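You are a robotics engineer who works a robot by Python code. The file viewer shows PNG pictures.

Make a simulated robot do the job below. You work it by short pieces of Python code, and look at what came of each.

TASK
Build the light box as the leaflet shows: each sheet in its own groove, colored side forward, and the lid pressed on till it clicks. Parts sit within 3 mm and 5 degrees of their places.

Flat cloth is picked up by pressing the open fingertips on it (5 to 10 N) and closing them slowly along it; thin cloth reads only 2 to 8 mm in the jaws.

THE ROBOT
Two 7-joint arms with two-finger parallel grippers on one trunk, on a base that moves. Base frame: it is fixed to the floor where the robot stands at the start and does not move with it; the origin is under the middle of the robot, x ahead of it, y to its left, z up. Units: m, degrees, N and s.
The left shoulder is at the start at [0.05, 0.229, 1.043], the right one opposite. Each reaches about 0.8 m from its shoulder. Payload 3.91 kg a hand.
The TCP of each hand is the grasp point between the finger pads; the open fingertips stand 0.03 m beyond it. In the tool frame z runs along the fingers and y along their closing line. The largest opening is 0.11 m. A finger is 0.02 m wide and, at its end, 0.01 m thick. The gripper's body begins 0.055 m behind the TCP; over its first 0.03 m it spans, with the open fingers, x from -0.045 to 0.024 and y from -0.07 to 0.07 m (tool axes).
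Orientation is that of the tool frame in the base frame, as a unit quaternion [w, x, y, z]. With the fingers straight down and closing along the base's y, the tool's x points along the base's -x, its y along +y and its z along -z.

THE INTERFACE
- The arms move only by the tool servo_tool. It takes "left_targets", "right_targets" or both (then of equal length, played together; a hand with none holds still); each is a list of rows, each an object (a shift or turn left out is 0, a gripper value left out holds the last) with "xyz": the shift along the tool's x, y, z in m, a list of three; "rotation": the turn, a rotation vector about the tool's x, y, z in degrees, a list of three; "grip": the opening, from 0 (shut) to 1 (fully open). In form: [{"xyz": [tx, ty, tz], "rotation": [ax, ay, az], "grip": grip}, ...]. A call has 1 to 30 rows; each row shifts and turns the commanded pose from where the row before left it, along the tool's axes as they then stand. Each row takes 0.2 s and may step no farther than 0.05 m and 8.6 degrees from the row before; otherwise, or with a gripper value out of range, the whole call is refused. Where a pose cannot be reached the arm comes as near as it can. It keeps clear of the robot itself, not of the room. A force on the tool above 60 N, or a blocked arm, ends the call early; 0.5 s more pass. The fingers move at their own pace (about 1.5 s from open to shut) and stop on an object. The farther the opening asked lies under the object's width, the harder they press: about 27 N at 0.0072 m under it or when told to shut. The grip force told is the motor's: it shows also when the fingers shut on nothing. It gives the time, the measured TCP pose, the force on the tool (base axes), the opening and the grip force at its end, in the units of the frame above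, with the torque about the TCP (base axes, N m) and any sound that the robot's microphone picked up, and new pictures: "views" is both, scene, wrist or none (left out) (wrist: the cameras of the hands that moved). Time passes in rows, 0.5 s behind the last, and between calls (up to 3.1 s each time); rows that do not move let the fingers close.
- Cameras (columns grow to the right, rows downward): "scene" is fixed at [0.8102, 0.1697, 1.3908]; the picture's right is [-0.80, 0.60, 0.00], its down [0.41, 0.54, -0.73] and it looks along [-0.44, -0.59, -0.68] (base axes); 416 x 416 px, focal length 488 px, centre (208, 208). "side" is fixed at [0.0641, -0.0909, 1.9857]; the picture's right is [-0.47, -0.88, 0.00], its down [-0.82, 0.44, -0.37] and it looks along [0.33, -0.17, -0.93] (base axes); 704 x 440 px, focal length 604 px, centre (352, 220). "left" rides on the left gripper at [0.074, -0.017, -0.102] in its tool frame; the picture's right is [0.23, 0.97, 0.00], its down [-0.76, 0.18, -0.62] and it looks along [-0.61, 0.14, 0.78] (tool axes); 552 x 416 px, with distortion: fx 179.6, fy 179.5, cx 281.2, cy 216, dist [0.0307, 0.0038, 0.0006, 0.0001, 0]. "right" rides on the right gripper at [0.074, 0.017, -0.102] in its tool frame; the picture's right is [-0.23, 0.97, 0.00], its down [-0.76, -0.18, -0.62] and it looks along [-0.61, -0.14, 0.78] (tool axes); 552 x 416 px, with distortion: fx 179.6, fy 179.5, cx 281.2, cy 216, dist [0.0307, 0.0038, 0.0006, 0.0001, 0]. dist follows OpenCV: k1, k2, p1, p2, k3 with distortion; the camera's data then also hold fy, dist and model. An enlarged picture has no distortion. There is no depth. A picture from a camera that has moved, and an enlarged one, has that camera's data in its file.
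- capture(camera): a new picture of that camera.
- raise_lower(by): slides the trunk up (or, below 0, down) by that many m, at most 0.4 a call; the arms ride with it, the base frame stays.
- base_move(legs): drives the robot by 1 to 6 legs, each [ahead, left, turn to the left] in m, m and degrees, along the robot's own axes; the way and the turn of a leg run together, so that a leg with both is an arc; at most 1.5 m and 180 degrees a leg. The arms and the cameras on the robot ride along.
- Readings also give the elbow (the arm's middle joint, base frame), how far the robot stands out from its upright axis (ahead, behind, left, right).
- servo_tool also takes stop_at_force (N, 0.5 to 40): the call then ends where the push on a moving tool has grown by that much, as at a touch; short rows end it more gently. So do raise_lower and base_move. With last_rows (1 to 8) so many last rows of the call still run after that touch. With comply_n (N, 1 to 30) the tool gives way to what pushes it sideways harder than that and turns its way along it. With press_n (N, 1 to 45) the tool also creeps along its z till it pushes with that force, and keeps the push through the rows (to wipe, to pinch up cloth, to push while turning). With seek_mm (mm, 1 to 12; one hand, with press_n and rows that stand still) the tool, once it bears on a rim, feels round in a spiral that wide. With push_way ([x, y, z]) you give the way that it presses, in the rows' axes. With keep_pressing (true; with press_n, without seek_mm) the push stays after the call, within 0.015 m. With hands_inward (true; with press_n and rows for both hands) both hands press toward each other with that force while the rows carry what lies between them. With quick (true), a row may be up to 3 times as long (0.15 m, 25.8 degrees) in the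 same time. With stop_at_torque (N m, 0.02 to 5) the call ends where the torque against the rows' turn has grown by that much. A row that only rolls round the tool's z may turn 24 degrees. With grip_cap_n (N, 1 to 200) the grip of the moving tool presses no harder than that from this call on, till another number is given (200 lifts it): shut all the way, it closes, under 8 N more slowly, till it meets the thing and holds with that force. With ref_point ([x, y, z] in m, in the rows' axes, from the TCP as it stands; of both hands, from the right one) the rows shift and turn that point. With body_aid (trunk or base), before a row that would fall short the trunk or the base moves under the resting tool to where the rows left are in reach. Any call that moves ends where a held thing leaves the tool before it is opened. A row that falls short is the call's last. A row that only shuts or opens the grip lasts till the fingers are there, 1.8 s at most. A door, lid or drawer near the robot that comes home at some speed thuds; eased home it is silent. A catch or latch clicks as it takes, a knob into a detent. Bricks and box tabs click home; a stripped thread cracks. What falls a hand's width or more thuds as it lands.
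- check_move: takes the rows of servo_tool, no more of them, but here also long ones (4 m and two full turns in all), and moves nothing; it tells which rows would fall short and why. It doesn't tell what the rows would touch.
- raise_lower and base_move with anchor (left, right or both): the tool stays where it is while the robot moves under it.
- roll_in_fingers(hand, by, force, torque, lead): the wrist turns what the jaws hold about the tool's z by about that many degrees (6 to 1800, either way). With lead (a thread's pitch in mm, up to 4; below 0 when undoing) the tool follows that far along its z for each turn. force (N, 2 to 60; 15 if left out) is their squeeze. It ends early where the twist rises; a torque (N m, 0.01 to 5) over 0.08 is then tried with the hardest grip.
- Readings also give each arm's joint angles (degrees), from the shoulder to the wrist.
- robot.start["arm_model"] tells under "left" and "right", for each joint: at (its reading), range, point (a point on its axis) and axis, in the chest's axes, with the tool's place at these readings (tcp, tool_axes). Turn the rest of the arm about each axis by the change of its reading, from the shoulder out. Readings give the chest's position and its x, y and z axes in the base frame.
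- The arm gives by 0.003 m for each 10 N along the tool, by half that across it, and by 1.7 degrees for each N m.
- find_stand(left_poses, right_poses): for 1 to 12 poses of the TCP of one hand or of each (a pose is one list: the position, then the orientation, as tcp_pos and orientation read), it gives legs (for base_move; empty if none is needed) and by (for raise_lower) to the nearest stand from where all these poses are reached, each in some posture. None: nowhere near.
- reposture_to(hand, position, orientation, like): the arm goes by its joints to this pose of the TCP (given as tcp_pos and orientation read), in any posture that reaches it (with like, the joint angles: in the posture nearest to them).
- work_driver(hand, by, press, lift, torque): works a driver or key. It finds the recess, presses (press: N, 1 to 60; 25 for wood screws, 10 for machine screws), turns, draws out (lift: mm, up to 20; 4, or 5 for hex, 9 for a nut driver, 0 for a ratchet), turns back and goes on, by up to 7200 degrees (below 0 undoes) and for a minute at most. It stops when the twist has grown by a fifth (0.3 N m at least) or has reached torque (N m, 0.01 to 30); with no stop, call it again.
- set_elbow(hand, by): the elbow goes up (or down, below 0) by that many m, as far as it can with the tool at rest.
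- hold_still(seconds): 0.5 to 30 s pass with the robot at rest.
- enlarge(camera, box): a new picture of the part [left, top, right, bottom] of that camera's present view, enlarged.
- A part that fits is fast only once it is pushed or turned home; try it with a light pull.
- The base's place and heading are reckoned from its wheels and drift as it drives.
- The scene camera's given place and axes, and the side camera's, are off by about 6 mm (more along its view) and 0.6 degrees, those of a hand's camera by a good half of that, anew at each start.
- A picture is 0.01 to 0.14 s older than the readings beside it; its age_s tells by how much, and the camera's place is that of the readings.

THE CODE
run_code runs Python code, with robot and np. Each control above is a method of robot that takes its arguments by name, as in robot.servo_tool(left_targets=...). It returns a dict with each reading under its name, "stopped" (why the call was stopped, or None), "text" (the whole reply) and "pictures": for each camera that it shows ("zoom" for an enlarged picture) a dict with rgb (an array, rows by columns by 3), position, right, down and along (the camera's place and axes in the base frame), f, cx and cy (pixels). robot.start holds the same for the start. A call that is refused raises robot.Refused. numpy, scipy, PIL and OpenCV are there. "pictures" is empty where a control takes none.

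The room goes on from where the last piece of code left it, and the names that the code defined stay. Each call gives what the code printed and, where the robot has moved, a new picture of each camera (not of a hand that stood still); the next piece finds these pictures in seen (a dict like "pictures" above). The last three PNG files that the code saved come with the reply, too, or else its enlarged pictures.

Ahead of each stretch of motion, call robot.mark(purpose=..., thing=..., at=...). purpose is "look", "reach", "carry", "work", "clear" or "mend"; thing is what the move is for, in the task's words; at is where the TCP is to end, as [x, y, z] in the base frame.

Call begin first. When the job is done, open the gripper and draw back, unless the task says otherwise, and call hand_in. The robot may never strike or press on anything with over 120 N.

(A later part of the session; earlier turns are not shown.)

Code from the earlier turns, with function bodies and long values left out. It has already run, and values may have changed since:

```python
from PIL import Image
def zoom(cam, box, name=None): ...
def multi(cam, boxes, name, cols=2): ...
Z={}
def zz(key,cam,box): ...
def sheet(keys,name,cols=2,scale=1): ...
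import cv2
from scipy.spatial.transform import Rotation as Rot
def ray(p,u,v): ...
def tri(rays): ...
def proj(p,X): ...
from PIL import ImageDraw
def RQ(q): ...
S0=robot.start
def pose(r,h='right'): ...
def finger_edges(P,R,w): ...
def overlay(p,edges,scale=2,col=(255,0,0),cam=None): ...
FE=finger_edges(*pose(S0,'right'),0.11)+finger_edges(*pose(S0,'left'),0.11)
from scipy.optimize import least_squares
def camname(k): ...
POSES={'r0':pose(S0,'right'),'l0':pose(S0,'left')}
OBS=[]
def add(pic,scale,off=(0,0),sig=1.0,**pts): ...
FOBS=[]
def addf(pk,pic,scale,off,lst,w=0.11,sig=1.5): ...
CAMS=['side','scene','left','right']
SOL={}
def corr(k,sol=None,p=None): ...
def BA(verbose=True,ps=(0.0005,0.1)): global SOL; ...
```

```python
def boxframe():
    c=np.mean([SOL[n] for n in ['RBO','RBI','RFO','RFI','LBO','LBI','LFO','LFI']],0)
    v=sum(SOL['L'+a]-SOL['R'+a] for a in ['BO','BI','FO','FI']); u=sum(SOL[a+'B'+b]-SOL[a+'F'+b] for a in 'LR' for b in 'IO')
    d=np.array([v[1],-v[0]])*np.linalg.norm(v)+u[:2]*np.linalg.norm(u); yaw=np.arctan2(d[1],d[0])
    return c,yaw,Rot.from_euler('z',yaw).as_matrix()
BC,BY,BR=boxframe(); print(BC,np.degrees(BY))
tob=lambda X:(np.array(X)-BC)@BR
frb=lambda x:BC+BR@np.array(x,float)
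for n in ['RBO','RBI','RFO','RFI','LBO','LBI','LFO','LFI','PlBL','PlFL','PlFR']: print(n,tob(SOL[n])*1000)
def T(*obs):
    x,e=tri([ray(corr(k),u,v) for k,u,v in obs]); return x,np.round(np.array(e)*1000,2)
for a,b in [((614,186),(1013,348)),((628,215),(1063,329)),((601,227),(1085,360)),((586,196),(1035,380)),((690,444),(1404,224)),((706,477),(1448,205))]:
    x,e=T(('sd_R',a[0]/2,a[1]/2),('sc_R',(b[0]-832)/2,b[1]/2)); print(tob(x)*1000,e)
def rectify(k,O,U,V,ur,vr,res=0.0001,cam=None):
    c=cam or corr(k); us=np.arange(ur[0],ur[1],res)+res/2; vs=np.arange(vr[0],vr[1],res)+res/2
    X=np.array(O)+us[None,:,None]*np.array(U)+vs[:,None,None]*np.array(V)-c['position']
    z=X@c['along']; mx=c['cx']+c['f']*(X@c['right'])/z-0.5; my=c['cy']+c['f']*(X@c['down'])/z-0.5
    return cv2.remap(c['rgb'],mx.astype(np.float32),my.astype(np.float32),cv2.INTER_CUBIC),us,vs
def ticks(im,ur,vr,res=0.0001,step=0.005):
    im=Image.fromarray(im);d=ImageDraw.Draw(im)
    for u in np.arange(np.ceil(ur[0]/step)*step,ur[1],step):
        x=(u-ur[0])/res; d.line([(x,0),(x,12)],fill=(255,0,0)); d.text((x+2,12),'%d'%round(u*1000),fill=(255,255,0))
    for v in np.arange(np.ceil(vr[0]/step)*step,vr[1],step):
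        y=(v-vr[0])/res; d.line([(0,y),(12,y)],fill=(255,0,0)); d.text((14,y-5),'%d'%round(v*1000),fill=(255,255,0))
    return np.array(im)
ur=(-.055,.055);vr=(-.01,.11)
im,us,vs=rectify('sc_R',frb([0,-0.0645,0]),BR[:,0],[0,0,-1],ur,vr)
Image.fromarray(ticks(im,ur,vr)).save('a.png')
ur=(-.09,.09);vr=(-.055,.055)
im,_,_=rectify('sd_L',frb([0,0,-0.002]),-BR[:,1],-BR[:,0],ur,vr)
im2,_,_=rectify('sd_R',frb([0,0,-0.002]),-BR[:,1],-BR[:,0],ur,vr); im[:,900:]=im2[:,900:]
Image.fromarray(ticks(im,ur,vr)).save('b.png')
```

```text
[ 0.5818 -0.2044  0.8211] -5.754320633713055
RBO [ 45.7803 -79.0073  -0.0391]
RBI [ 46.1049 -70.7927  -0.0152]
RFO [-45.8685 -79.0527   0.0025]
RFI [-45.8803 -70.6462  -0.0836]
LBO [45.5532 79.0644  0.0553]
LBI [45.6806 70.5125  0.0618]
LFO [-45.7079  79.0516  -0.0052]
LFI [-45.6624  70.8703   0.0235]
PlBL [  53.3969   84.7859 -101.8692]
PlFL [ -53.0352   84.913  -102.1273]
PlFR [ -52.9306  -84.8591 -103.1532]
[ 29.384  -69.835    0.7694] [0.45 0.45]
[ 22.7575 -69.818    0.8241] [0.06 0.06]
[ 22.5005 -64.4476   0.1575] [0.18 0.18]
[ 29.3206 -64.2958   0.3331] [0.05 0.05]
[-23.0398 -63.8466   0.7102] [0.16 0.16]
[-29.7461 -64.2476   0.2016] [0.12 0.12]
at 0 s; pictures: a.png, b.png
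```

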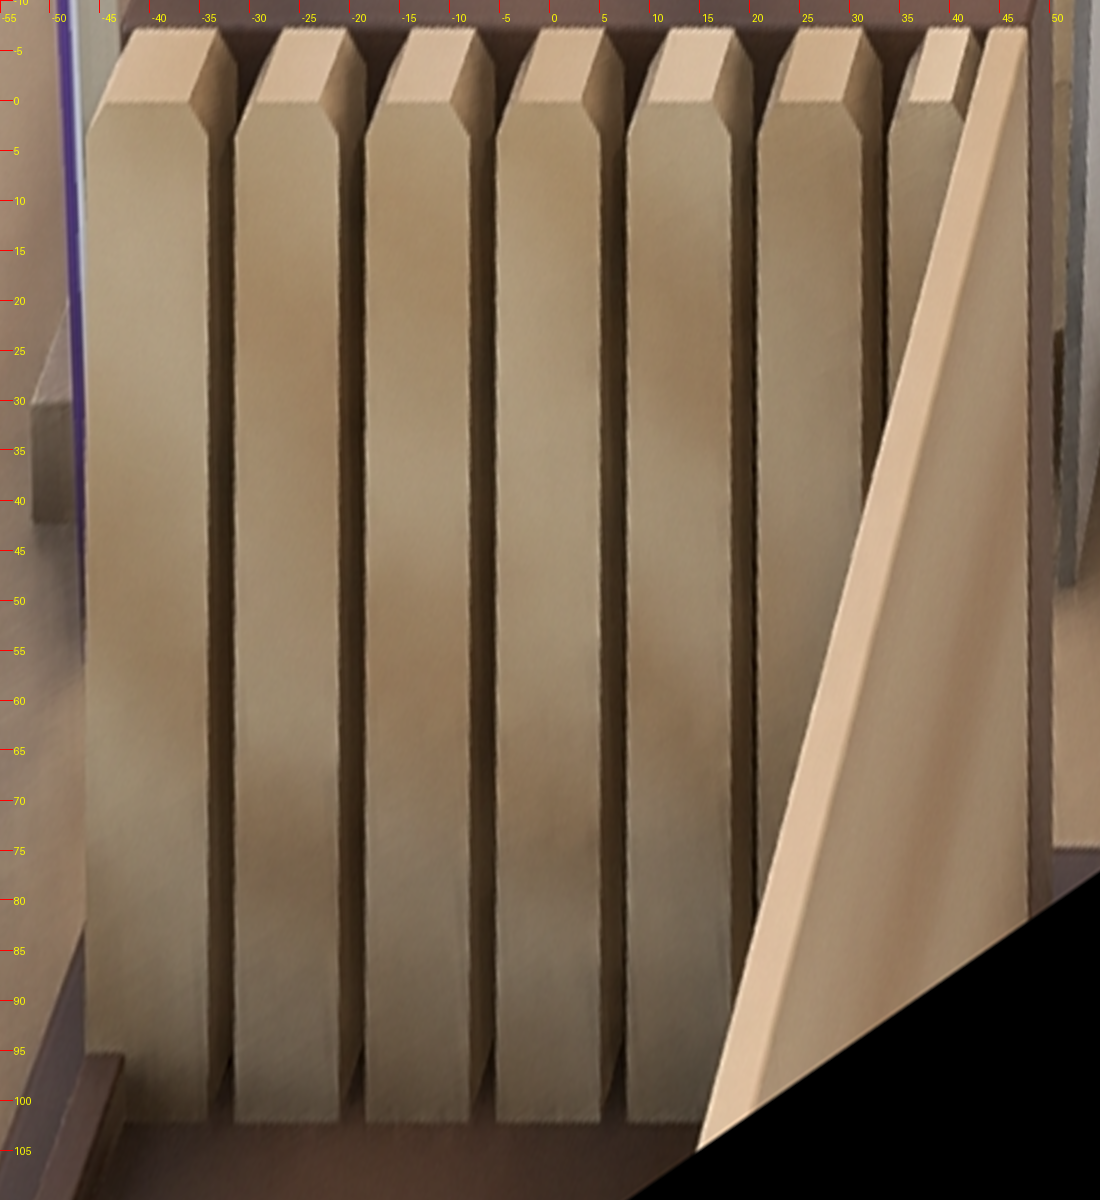

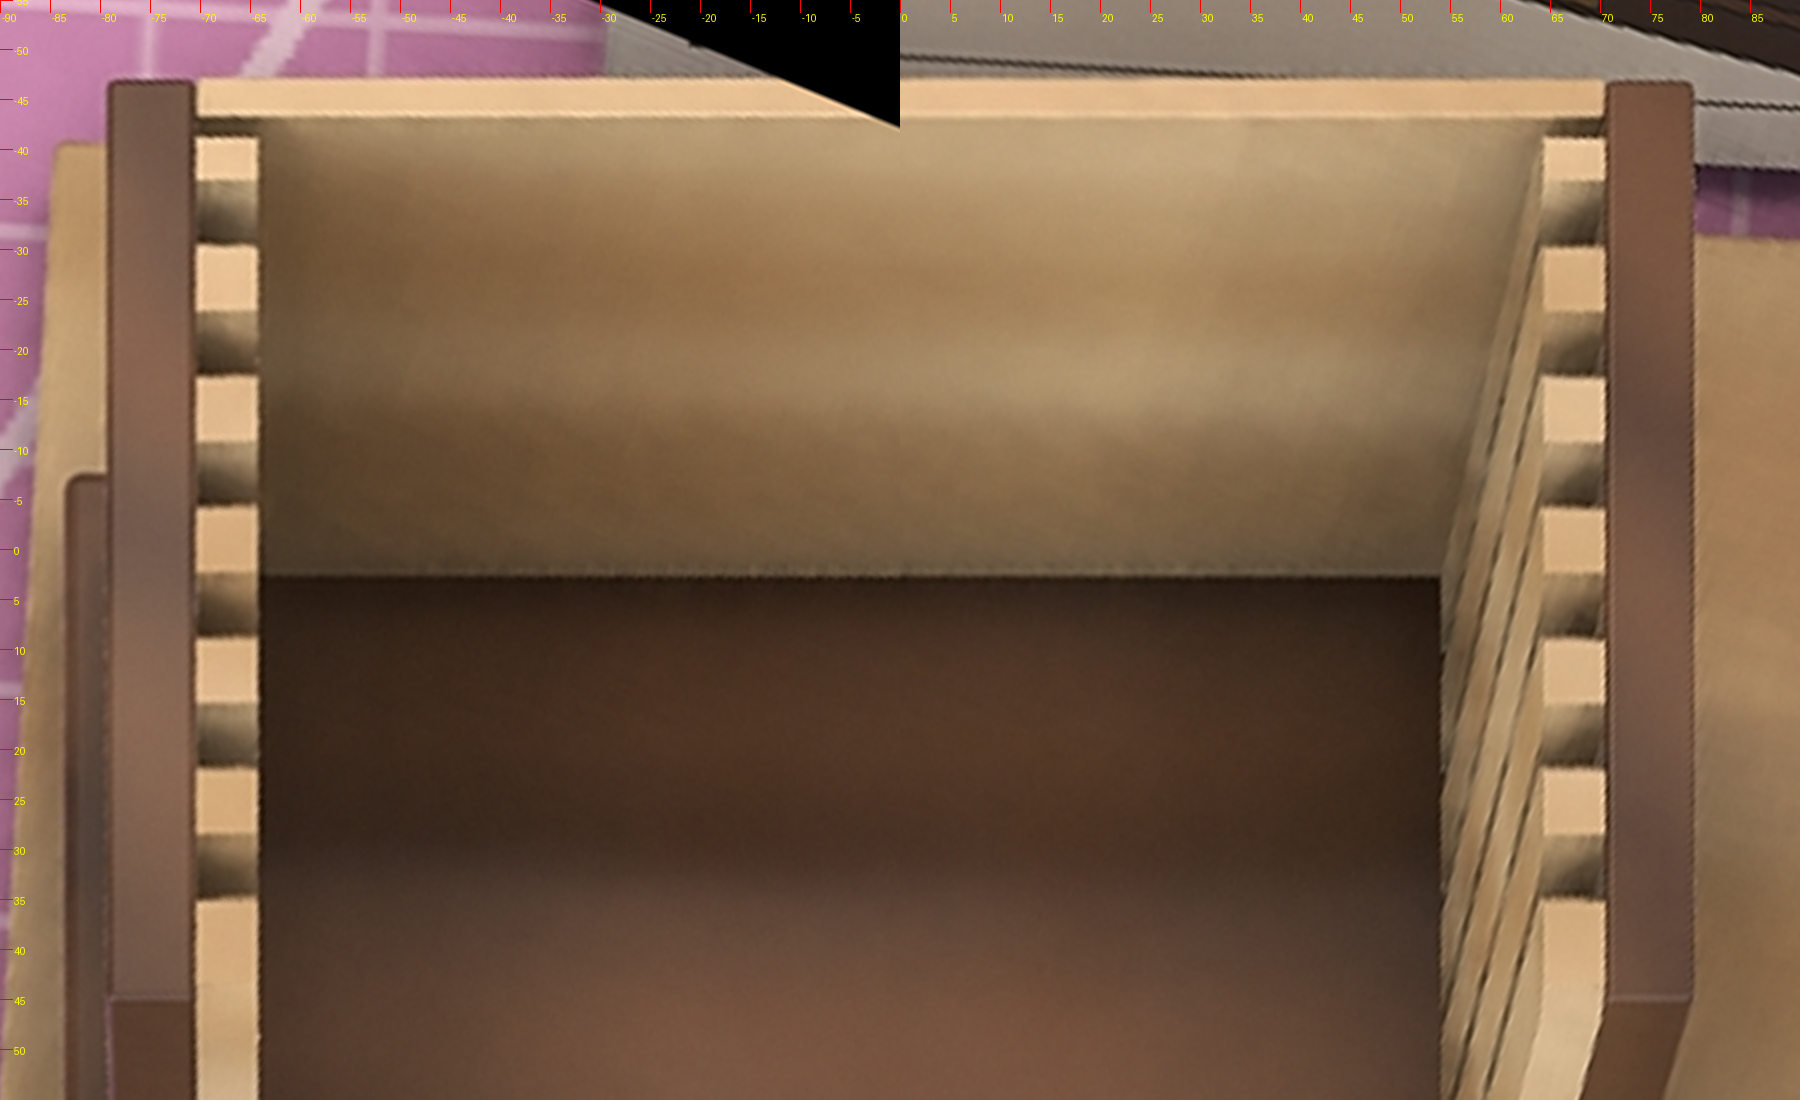

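```python
def hit(k,u,v,O,N,cam=None):
    o,d=ray(cam or corr(k),u,v); N=np.array(N,float); return o+d*((np.array(O)-o)@N)/(d@N)
Z['sd_full']=S0['pictures']['side']; Z['sc_full']=S0['pictures']['scene']
br=hit('sd_full',431,134,[0,0,.70],[0,0,1]); bl=hit('sc_full',128,381,[0,0,.70],[0,0,1]); e=(bl-br)/np.linalg.norm(bl-br)
print('leaflet',bl,br,hit('sd_full',419,14,br,e),hit('sd_full',228,67,bl,e))
def Rdown(yaw):
    u=np.array([np.cos(yaw),np.sin(yaw),0]);v=np.array([-u[1],u[0],0]); return np.array([-v,-u,[0,0,-1]]).T
def curve(pts,rad=0.03):
    pts=[np.array(p,float) for p in pts]; out=[pts[0]]
    rads=rad if isinstance(rad,(list,tuple)) else [rad]*len(pts)
    for i in range(1,len(pts)-1):
        a,b,c=pts[i-1:i+2]; la=np.linalg.norm(a-b);lc=np.linalg.norm(c-b); r=rads[i-1]
        ra,rc=r if isinstance(r,(list,tuple)) else (r,r)
        A=b+(a-b)/la*min(ra,la*(1 if i==1 else .5)); C=b+(c-b)/lc*min(rc,lc*(1 if i==len(pts)-2 else .5))
        out+=[(1-t)**2*A+2*t*(1-t)*b+t*t*C for t in np.linspace(0,1,15)]
    out.append(pts[-1]); out=np.array(out); s=np.r_[0,np.cumsum(np.linalg.norm(np.diff(out,axis=0),axis=1)+1e-12)]
    return out,s
def plan(P0,R0,way,R1=None,grip=None,vmax=0.035,rad=0.03,rspan=(0,1),ramp=3,nmin=2,rot_by_way=False):
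    R1=R0 if R1 is None else R1
    C,s=curve([P0]+list(way),rad); rv=Rot.from_matrix(R0.T@R1).as_rotvec(); n=nmin
    while True:
        w=np.array([min(1,(i+.6)/ramp,(n-i-.4)/ramp) for i in range(n)]); t=np.r_[0,np.cumsum(w)]/w.sum()
        tr=np.clip((t-rspan[0])/(rspan[1]-rspan[0]),0,1)
        if np.diff(t).max()*s[-1]<=vmax and np.diff(tr).max()*np.degrees(np.linalg.norm(rv))<=8.3: break
        n+=1
    Ps=np.array([np.interp(t*s[-1],s,C[:,j]) for j in range(3)]).T; Rs=[R0@Rot.from_rotvec(rv*x).as_matrix() for x in tr]
    rows=[]
    for i in range(n):
        r={'xyz':(Rs[i].T@(Ps[i+1]-Ps[i])).tolist(),'rotation':np.degrees(Rot.from_matrix(Rs[i].T@Rs[i+1]).as_rotvec()).tolist()}
        if grip is not None: r['grip']=grip
        rows.append(r)
    return rows
def sheetpose(n):
    d=np.mean([SOL[a+'_TL']-SOL[a+'_TR'] for a in 'YBPOG'],0); w=np.linalg.norm(d); v=d/w; yaw=np.arctan2(-v[0],v[1]); u=np.array([v[1],-v[0],0])
    if n+'_TR' in SOL:
        top=(SOL[n+'_TL']+SOL[n+'_TR'])/2; lean=(SOL[n+'_TL']-SOL[n+'_BL'])@u
        return top-u*lean*0.93,yaw,lean,w
for n in 'YBPOG': print(n,sheetpose(n))
c,SY,_,_=sheetpose('Y')
P,R=pose(S0)
rows=plan(P,R,[[c[0],c[1],0.93],[c[0],c[1],0.865]],Rdown(SY),grip=0.25,vmax=0.04,rad=[(0.15,0.05)],rspan=(0,0.9))
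print(len(rows)); print(robot.check_move(right_targets=rows)['text'])
def q_of(R): x,y,z,w=Rot.from_matrix(R).as_quat(); return [w,x,y,z]
ps=[list(frb([.0325,0,.145]))+q_of(Rdown(BY)),list(frb([.0325,0,.03]))+q_of(Rdown(BY))]+[[*sheetpose(n)[0][:2],z]+q_of(Rdown(SY)) for n in 'YBG' for z in (.825,.97)]+[[.359,-.533,z]+q_of(Rdown(SY)) for z in (.825,.97)]+[[.455,-.198,.75]+q_of(Rdown(BY))]
print(robot.find_stand(right_poses=[[float(a) for a in p] for p in ps])['text'])
```

```text
leaflet [ 0.6917 -0.1877  0.7   ] [ 0.6229 -0.6033  0.7   ] [ 0.7736 -0.6282  0.9556] [ 1.6576 -0.3474 -0.1213]
Y (array([ 0.5953, -0.3925,  0.8039]), np.float64(-0.15979031134347638), np.float64(0.0027613536327326187), np.float64(0.13838368367490725))
B (array([ 0.5671, -0.5658,  0.8039]), np.float64(-0.15979031134347638), np.float64(-0.0032146895928358518), np.float64(0.13838368367490725))
P (array([ 0.4907, -0.3759,  0.8039]), np.float64(-0.15979031134347638), np.float64(-0.0035787678677723714), np.float64(0.13838368367490725))
O (array([ 0.4632, -0.5492,  0.8039]), np.float64(-0.15979031134347638), np.float64(-0.0033161978024025427), np.float64(0.13838368367490725))
G (array([ 0.3864, -0.3593,  0.8039]), np.float64(-0.15979031134347638), np.float64(-0.002770729448151129), np.float64(0.13838368367490725))
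14
every row is in reach
legs: [[0.0, -0.15, 0.0], [0.0, 0.0, 30.0]]
by: 0.0
at 0 s; pictures: scene, side
```

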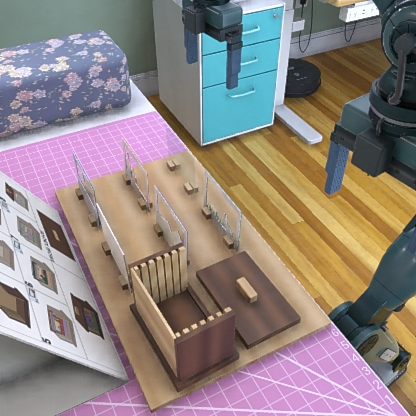

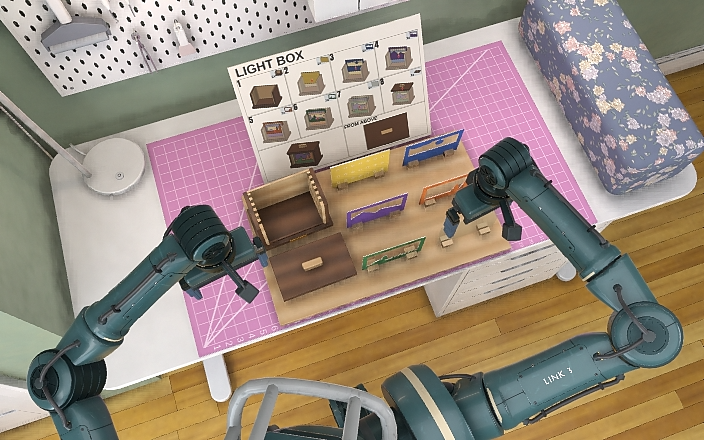

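```python
for p in ps: print(np.round(p[:3],3),robot.find_stand(right_poses=[[float(a) for a in p]])['text'].replace('\n',' '))
fl=lambda u,v,z=0:hit('sd_full',u,v,[0,0,z],[0,0,1])
print('foot L',fl(222,402,.02),'foot R',fl(572,281,.02),'drawers',fl(438,316,.03),fl(568,275,.03),'table edge',fl(200,362,.7),fl(425,285,.7),fl(690,198,.7))
for c,uv in (('right',[(380,18),(425,5),(400,14)]),('left',[(352,30),(390,33),(403,3)])):
    p=S0['pictures'][c]
    for u,v in uv:
        x=cv2.undistortPoints(np.array([[[u,v]]],float),np.array([[p['f'],0,p['cx']],[0,p['fy'],p['cy']],[0,0,1]]),p['dist'])[0,0]
        print(c,hit(None,p['cx']+x[0]*p['f'],p['cy']+x[1]*p['f'],[0,0,.09],[0,0,1],cam=p))
```

```text
[ 0.614 -0.208  0.966] legs: [[0.075, 0.0, 0.0]] by: 0.1
[ 0.614 -0.208  0.851] legs: [[0.075, 0.0, 0.0]] by: 0.0
[ 0.595 -0.393  0.825] legs: [[0.075, -0.075, 0.0]] by: 0.0
[ 0.595 -0.393  0.97 ] legs: [[0.075, -0.075, 0.0]] by: 0.0
[ 0.567 -0.566  0.825] legs: [[0.15, -0.075, 0.0]] by: 0.0
[ 0.567 -0.566  0.97 ] legs: [[0.15, -0.075, 0.0]] by: 0.0
[ 0.386 -0.359  0.825] legs: [] by: 0.0
[ 0.386 -0.359  0.97 ] legs: [] by: 0.0
[ 0.359 -0.533  0.825] legs: [] by: 0.0
[ 0.359 -0.533  0.97 ] legs: [] by: 0.0
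[ 0.455 -0.198  0.75 ] legs: [] by: 0.0
foot L [0.4057 0.1932 0.02  ] foot R [ 0.2111 -1.0034  0.02  ] drawers [ 0.3198 -0.5417  0.03  ] [ 0.2337 -0.9992  0.03  ] table edge [0.382  0.1041 0.7   ] [ 0.3034 -0.3972  0.7   ] [ 0.1932 -1.0467  0.7   ]
right [ 0.192  -0.0749  0.09  ]
right [0.2017 0.0736 0.09  ]
right [ 0.2006 -0.0064  0.09  ]
left [0.1636 0.1879 0.09  ]
left [0.14   0.3384 0.09  ]
left [0.0662 0.3372 0.09  ]
at 0 s; pictures: scene, side
```

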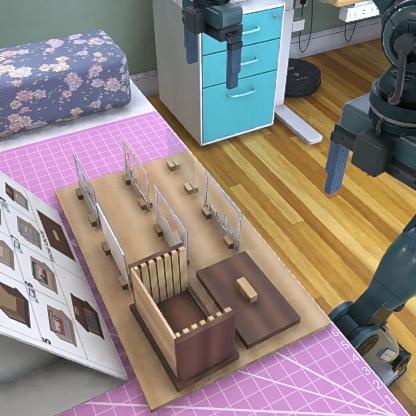

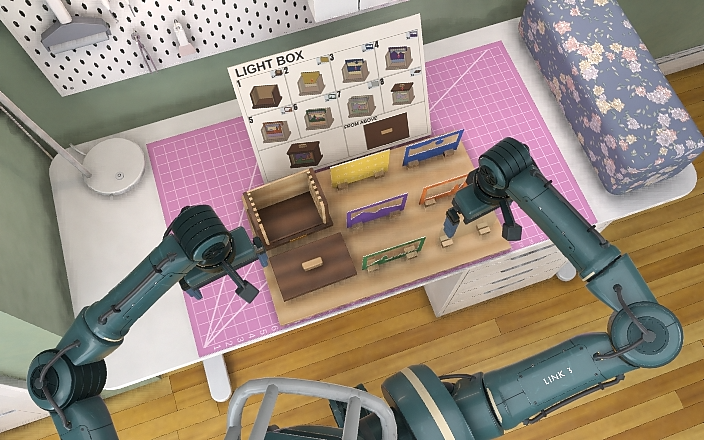

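```python
def show(r,h='right'):
    P,R=pose(r,h)
    print('t',r['time_s'],'stop',r['stopped'],'P',P,'rot vs box',np.round(np.degrees(Rot.from_matrix(BR.T@R@Rdown(0).T).as_rotvec()),2),'F',r[h+'_wrist_force'],'T',r[h+'_ft_torque'],'w',r[h+'_gripper_width'],r[h+'_gripper_force'])
    print('  J',r[h+'_joint angles'],'elbow',r[h+'_elbow'],'chest',r['chest position'],r['robot x, y, heading'],{k:v for k,v in r.items() if k not in S0})
robot.mark(purpose='reach',thing='yellow sheet',at=[0.47,-0.433,0.992])
r=robot.base_move(legs=[[-0.01,-0.09,20]]); print(r['text'])
```

```text
time_s: 1.7
left_tcp_pos: [0.4105, 0.0087, 1.0233]
left_orientation: [0.0, -0.171, 0.985, 0.001]
left_wrist_force: [0.4, -0.2, -0.1]
left_ft_torque: [-0.02, 0.01, 0.0]
left_gripper_width: 0.11
left_gripper_force: 0.1
left_joint angles: [96.1, 2.3, -65.6, 82.5, 93.2, -115.2, 82.2]
left_elbow: [0.2702, 0.2402, 1.0843]
right_tcp_pos: [0.468, -0.4369, 0.9917]
right_orientation: [0.0, -0.17, 0.985, 0.0]
right_wrist_force: [-0.4, 0.7, -0.3]
right_ft_torque: [-0.01, 0.0, 0.02]
right_gripper_width: 0.1101
right_gripper_force: 0.1
right_joint angles: [22.6, 115.1, -15.7, 107.5, 114.7, -91.1, 9.4]
right_elbow: [0.197, -0.5681, 1.1688]
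trunk travel left (down, up): [-0.263, 0.24]
robot x, y, heading: [0.0051, -0.0907, 19.7]
stands out: [0.459, 0.295, 0.295, 0.576]
chest position: [0.0062, -0.0918, 1.0429]
chest axes: [[0.9411, 0.338, -0.0001], [-0.338, 0.9411, 0.0001], [0.0001, -0.0001, 1.0]]
at 2 s; pictures: scene, right, left, side
```

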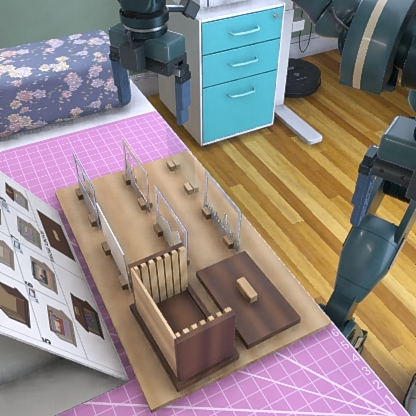

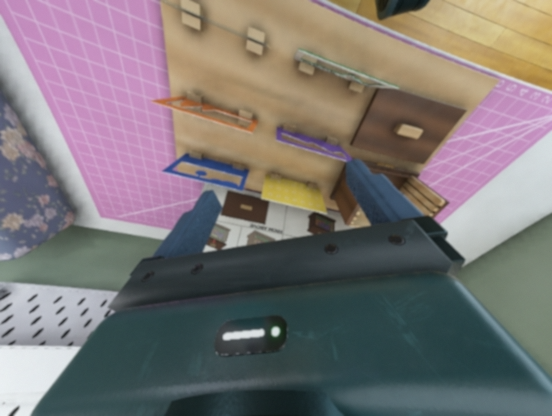

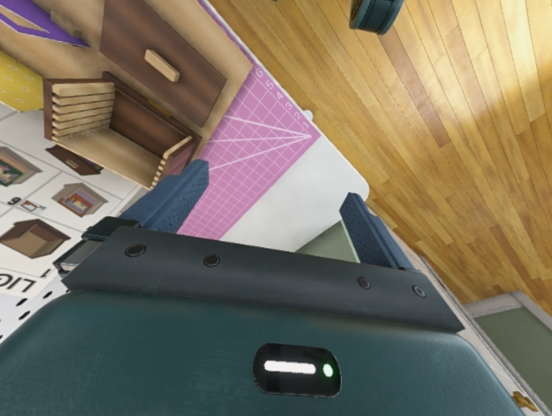

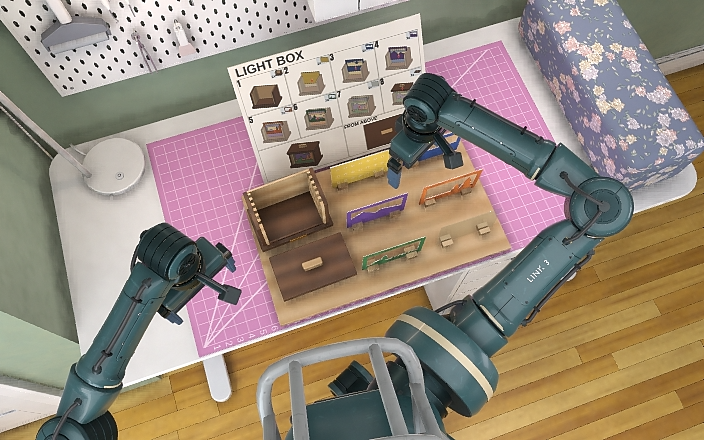

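```python
S1=r; POSES['r1']=pose(r,'right'); POSES['l1']=pose(r,'left')
def fullcam(cam):
    p=robot.capture(camera=cam)['pictures'][cam]; return p
PFX={'side':'sd_','scene':'sc_','left':'l_','right':'r_'}
def pix(cam,p,X):
    c=corr(PFX[cam],p=p); d=np.array(X)-c['position']; x=np.array([d@c['right'],d@c['down'],d@c['along']])
    if 'dist' in p:
        return cv2.projectPoints(x[None],np.zeros(3),np.zeros(3),np.array([[p['f'],0,p['cx']],[0,p['fy'],p['cy']],[0,0,1.]]),np.array(p['dist']))[0][0,0]
    return proj(c,X)
def zat(key,cam,X,mag=6,p=None):
    p=p or fullcam(cam); u,v=pix(cam,p,X); H,W=p['rgb'].shape[:2]; w,h=W/mag,H/mag
    l=min(max(u-w/2,0),W-w);t=min(max(v-h/2,0),H-h)
    return zz(key,cam,[int(round(l)),int(round(t)),int(round(l+w)),int(round(t+h))])
def marks(k,pts=(),edges=(),scale=2,col=(255,0,0)):
    c=corr(k); im=Image.fromarray(overlay(Z[k],edges,scale,cam=c,col=col)); d=ImageDraw.Draw(im)
    for X in pts:
        if (X-c['position'])@c['along']<0.01: continue
        u,v=proj(c,X)*scale-0.5
        for a,b in ((1,0),(-1,0),(0,1),(0,-1)): d.line([(u+4*a,v+4*b),(u+12*a,v+12*b)],fill=(0,255,255))
    return np.array(im)
def allpts(): return [v for k,v in SOL.items() if k[0].isupper()]
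def fpts(P,R,w): f=SOL['fing']; return [P+R@np.array([sx*f[0],sy*(w/2+f[1]),f[2]]) for sx in(1,-1) for sy in(1,-1)]
P,R=POSES['r1'];Pl,Rl=POSES['l1']
zat('sc_1a','scene',P+R@[0,-.055,.02]); zat('sc_1b','scene',P+R@[0,.055,.02]); zat('sc_1c','scene',Pl+Rl@[0,-.055,.02]); zat('sc_C','scene',[.359,-.533,.77],5)
fp=fpts(P,R,.11)+fpts(Pl,Rl,.11)
sheet([marks(k,fp) for k in ['sc_1a','sc_1b','sc_1c','sc_C']],'a.png')
zat('r1_a','right',SOL['O_TL']+[0.03,-.05,0],3.5); zat('r1_b','right',SOL['P_TL']+[0.03,-.05,0],4); zat('r1_c','right',SOL['LFO']+[-.06,-.03,-.04],4); zat('l1_a','left',BC+[0,-.02,-.02],3)
sheet([marks(k,allpts(),scale=1.5) for k in ['r1_a','r1_b','r1_c','l1_a']],'b.png')
zat('sd_C','side',[.40,-.54,.76]); sheet([marks('sd_C',allpts())],'c.png',cols=1)
```

```text
at 2 s; pictures: a.png, b.png, c.png
```

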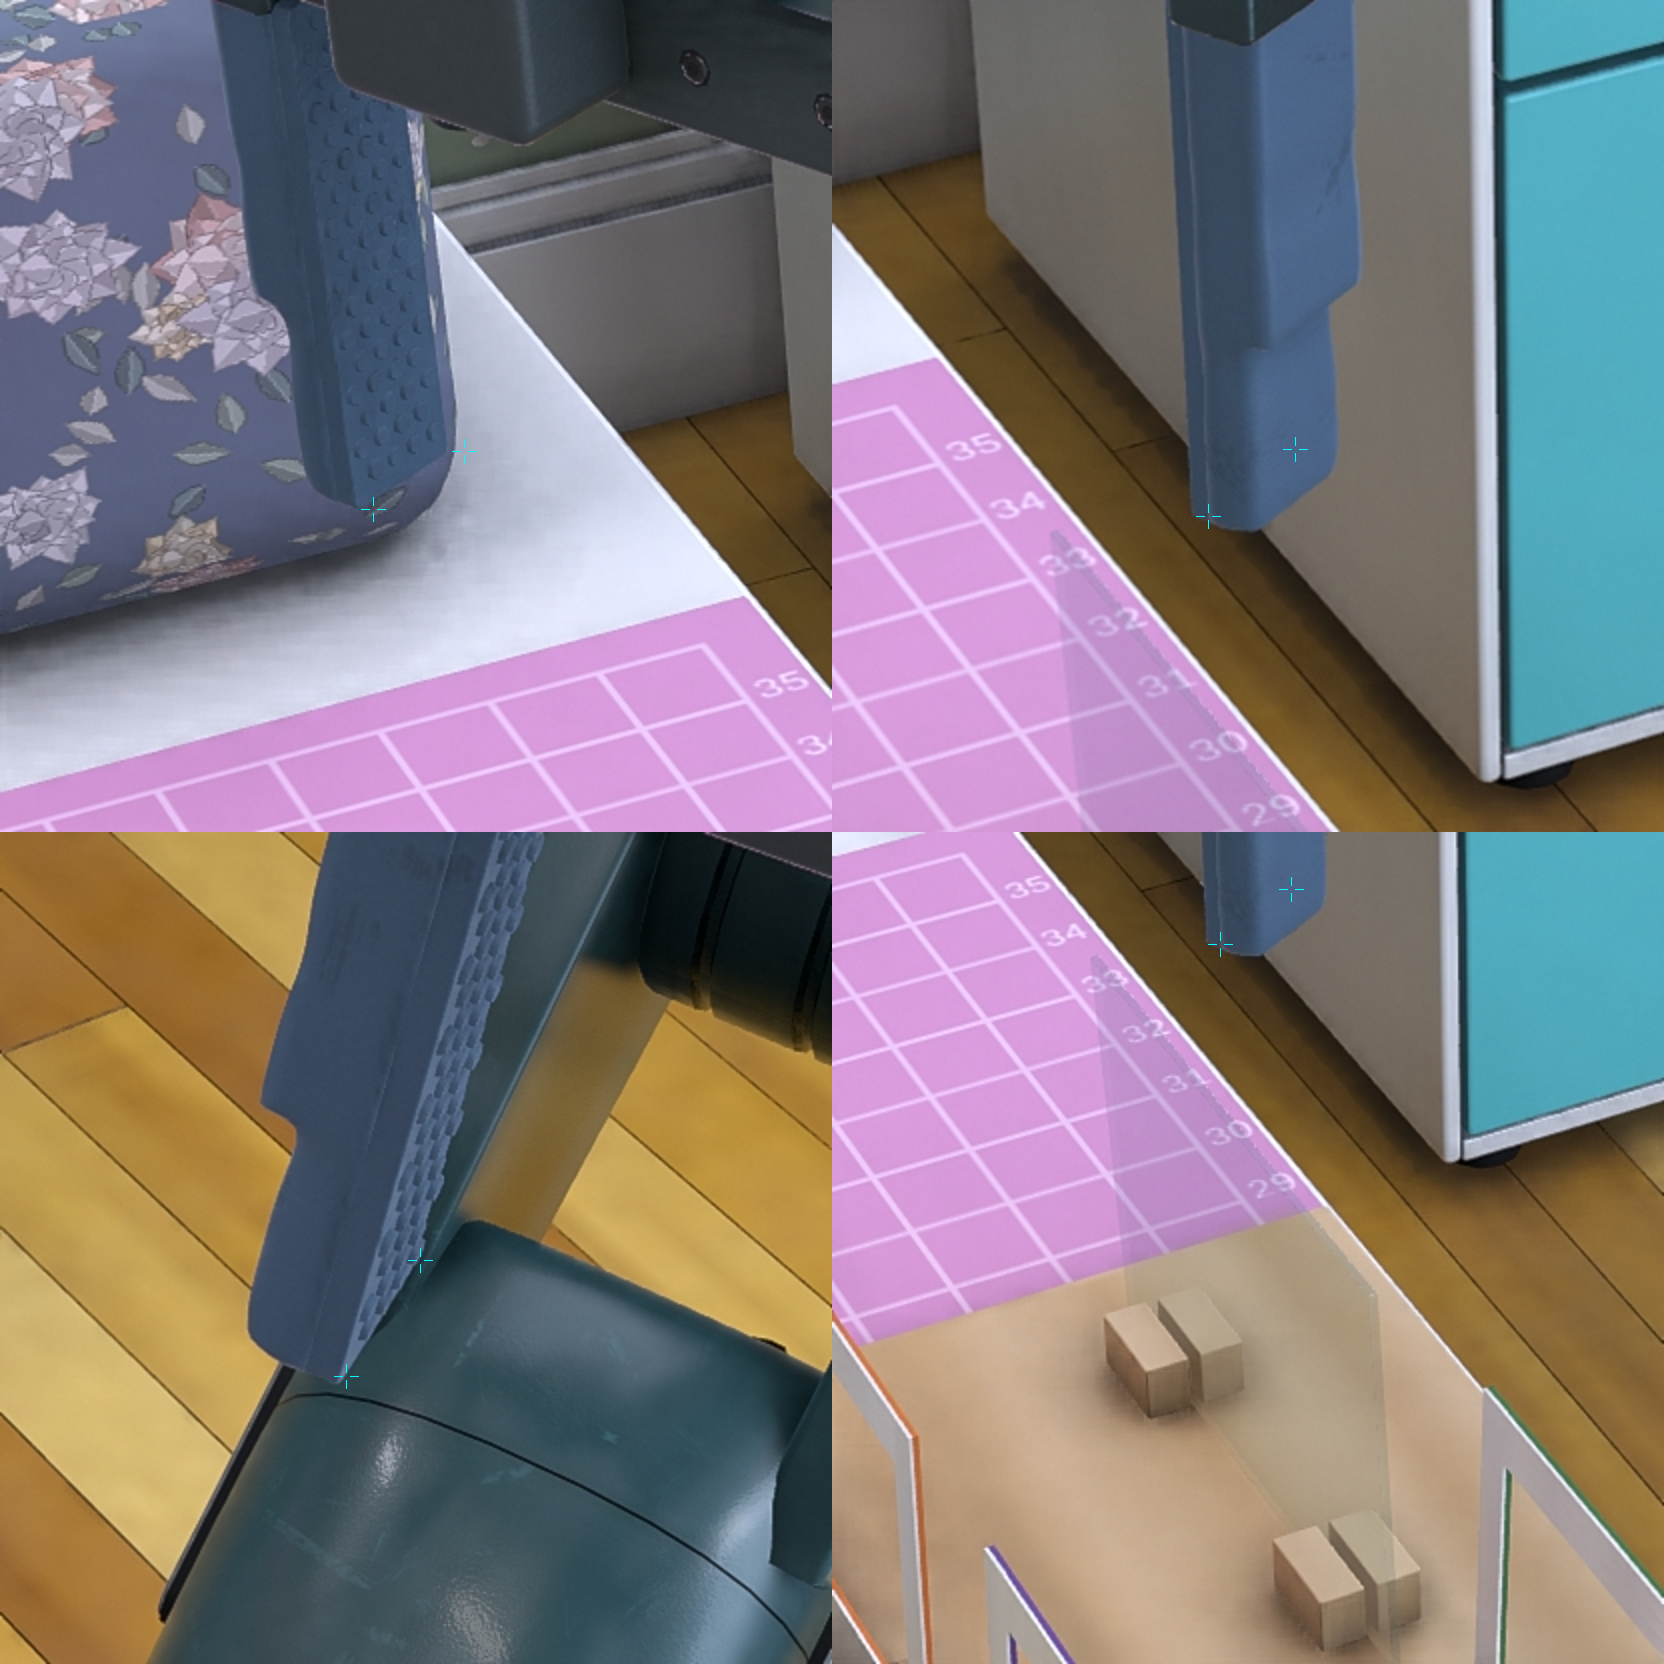

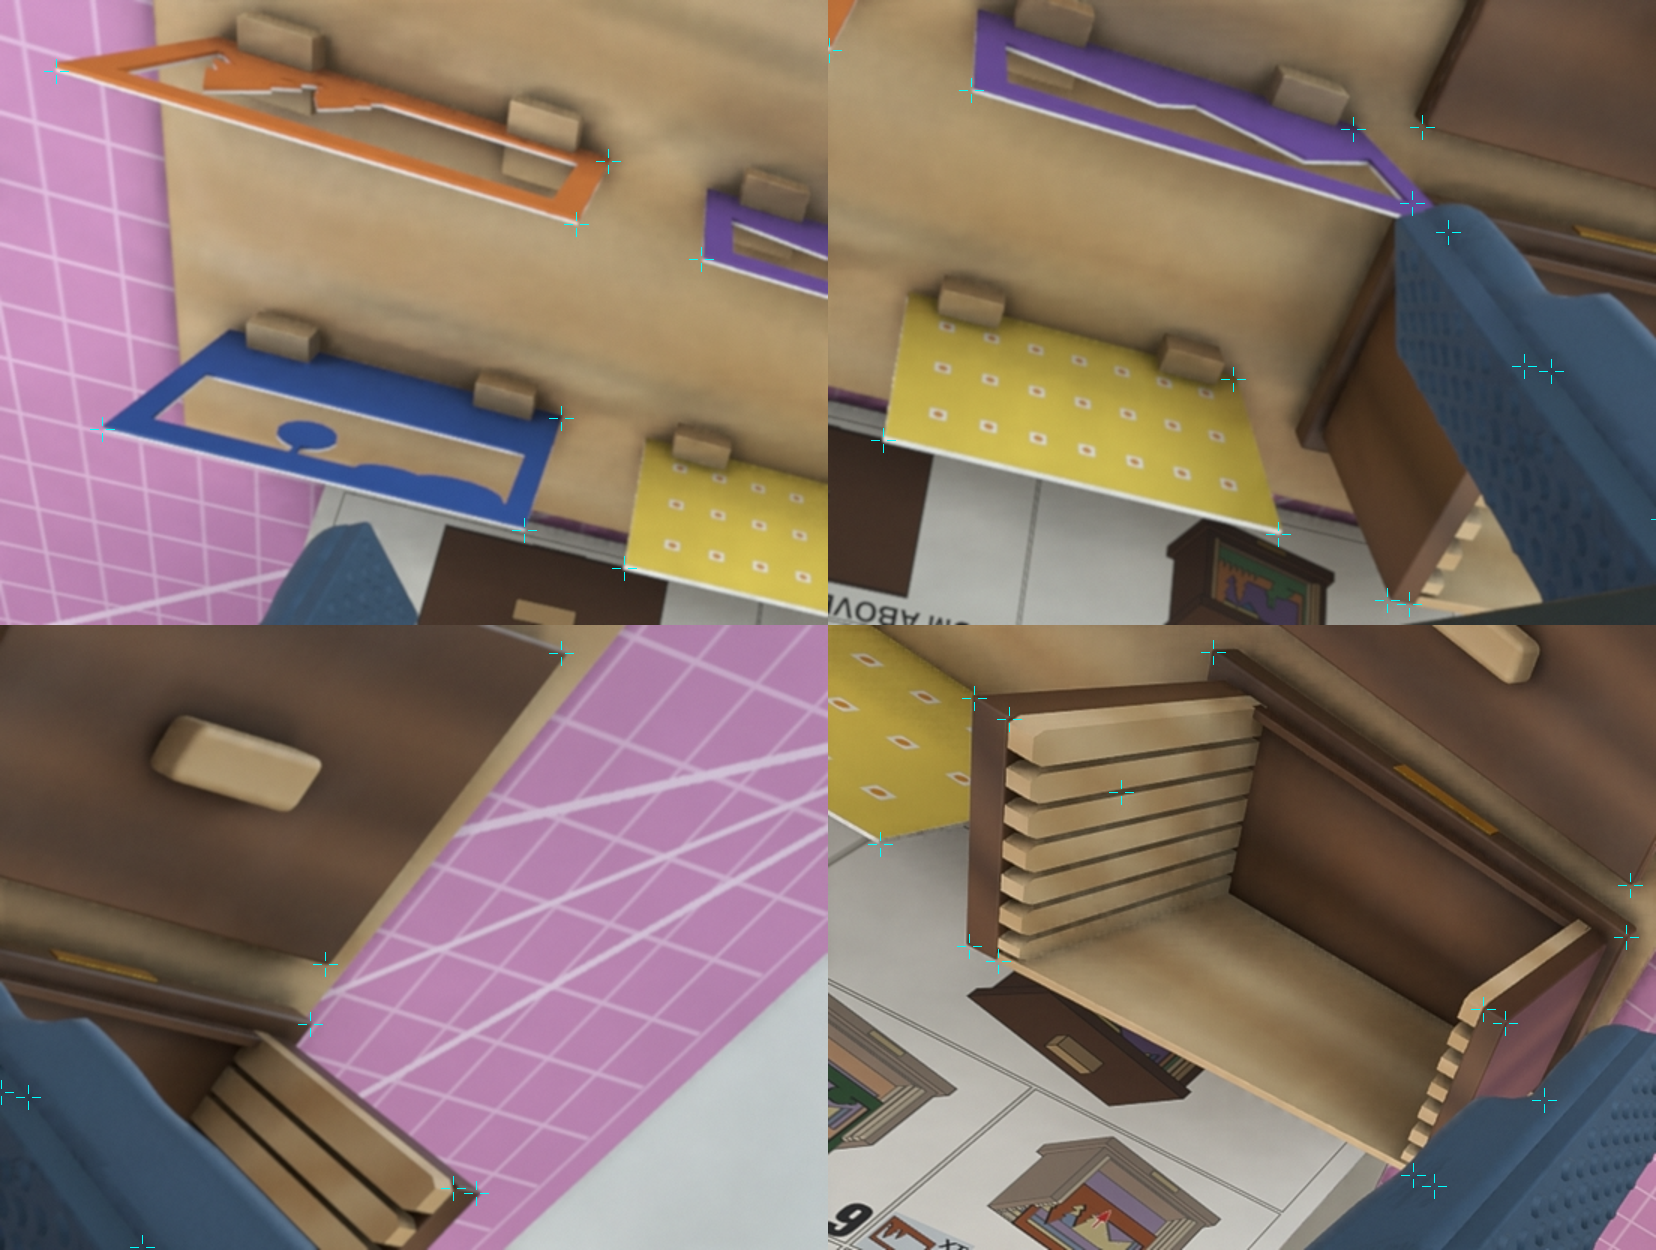

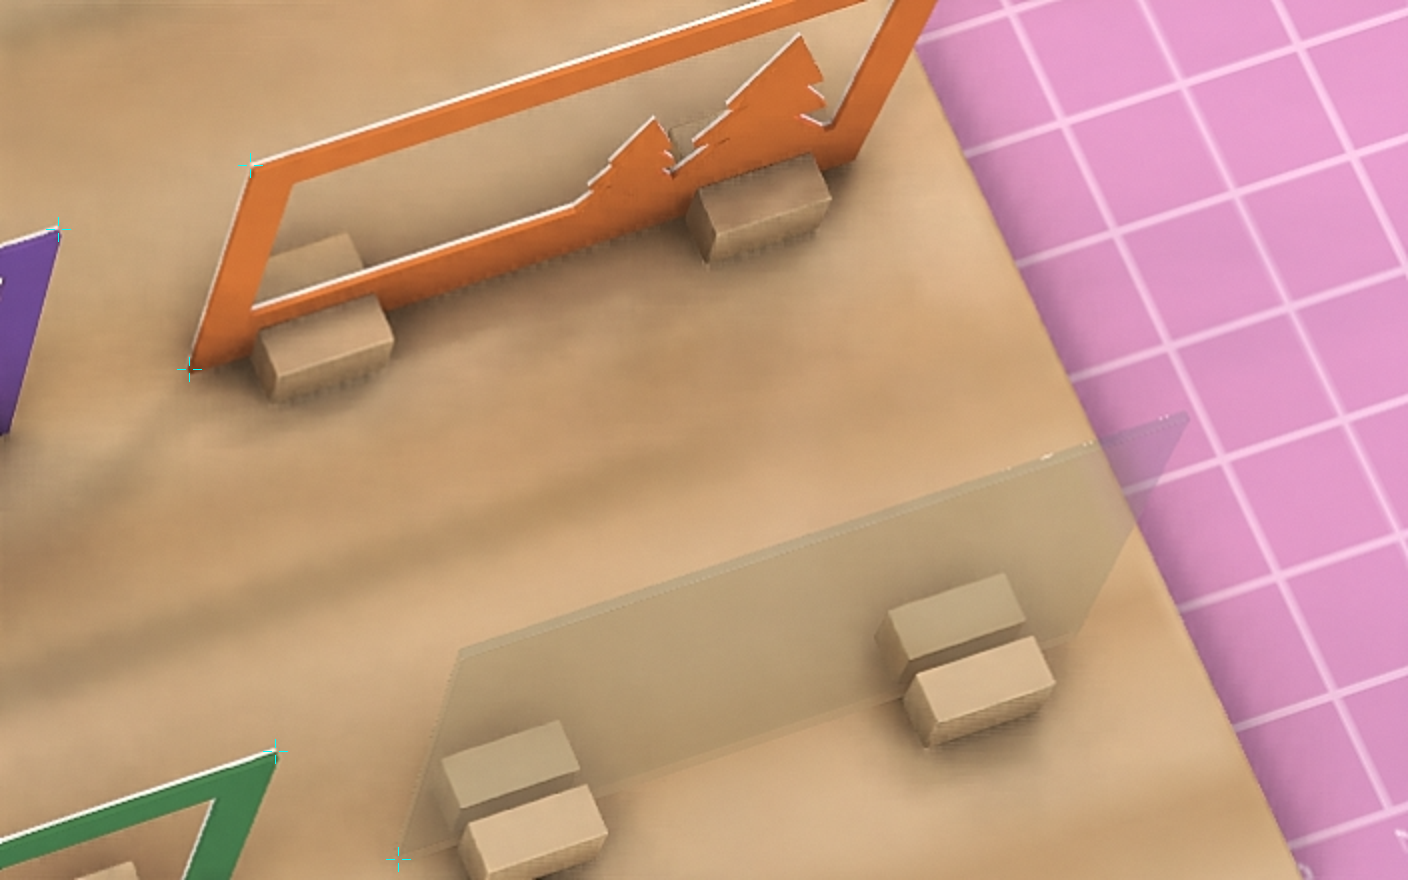

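```python
AM=S0['arm_model']
def fk(r,h='right'):
    m=AM[h]; P=np.array(m['tcp']); R=np.array(m['tool_axes']).T
    for j in range(6,-1,-1):
        Q=Rot.from_rotvec(np.radians(r[h+'_joint angles'][j]-m['at'][j])*np.array(m['axis'][j])).as_matrix(); o=np.array(m['point'][j])
        P=o+Q@(P-o);R=Q@R
    A=np.array(r['chest axes']).T
    return np.array(r['chest position'])+A@P,A@R
for r_,h,k in ((S0,'right','r0_sh'),(S1,'right','r1_a'),(S1,'right','r1_b'),(S0,'left','l0_sh'),(S1,'left','l1_a')):
    P,R=pose(r_,h); p=Z[k]; Rc=np.array([p['right'],p['down'],p['along']]).T
    print(h,k,R.T@(p['position']-P)*1000,(R.T@Rc).ravel(),'fk-P',(fk(r_,h)[0]-P)*1000)
print(S1['right_orientation'],S1['right_tcp_pos'],repr(Z['r1_a']['position'].tolist()))
```

```text
right r0_sh [  74.6623   18.9494 -101.9   ] [-0.2294 -0.7604 -0.6074  0.9733 -0.1793 -0.1431 -0.0001 -0.624   0.7814] fk-P [-0.0402 -0.0494 -0.4002]
right r1_a [  74.6201   16.9953 -102.3   ] [-0.2252 -0.7621 -0.607   0.9743 -0.1768 -0.1396 -0.0009 -0.623   0.7823] fk-P [-0.1664 -0.0724 -0.48  ]
right r1_b [  74.6201   16.9953 -102.3   ] [-0.2252 -0.7621 -0.607   0.9743 -0.1768 -0.1396 -0.0009 -0.623   0.7823] fk-P [-0.1664 -0.0724 -0.48  ]
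left l0_sh [  74.5035  -18.     -101.6512] [ 0.2285 -0.7602 -0.6083  0.9735  0.1778  0.1435 -0.001  -0.625   0.7806] fk-P [-0.0816 -1.8263 -0.0333]
left l1_a [  74.3823  -16.6007 -101.5584] [ 0.2288 -0.7613 -0.6068  0.9735  0.181   0.1398  0.0034 -0.6227  0.7824] fk-P [-0.0131 -0.4799 -0.7789]
[0.0, -0.17, 0.985, 0.0] [0.468, -0.4369, 0.9917] [0.392, -0.4459, 1.094]
at 2 s; pictures: none, as the robot has not moved
```

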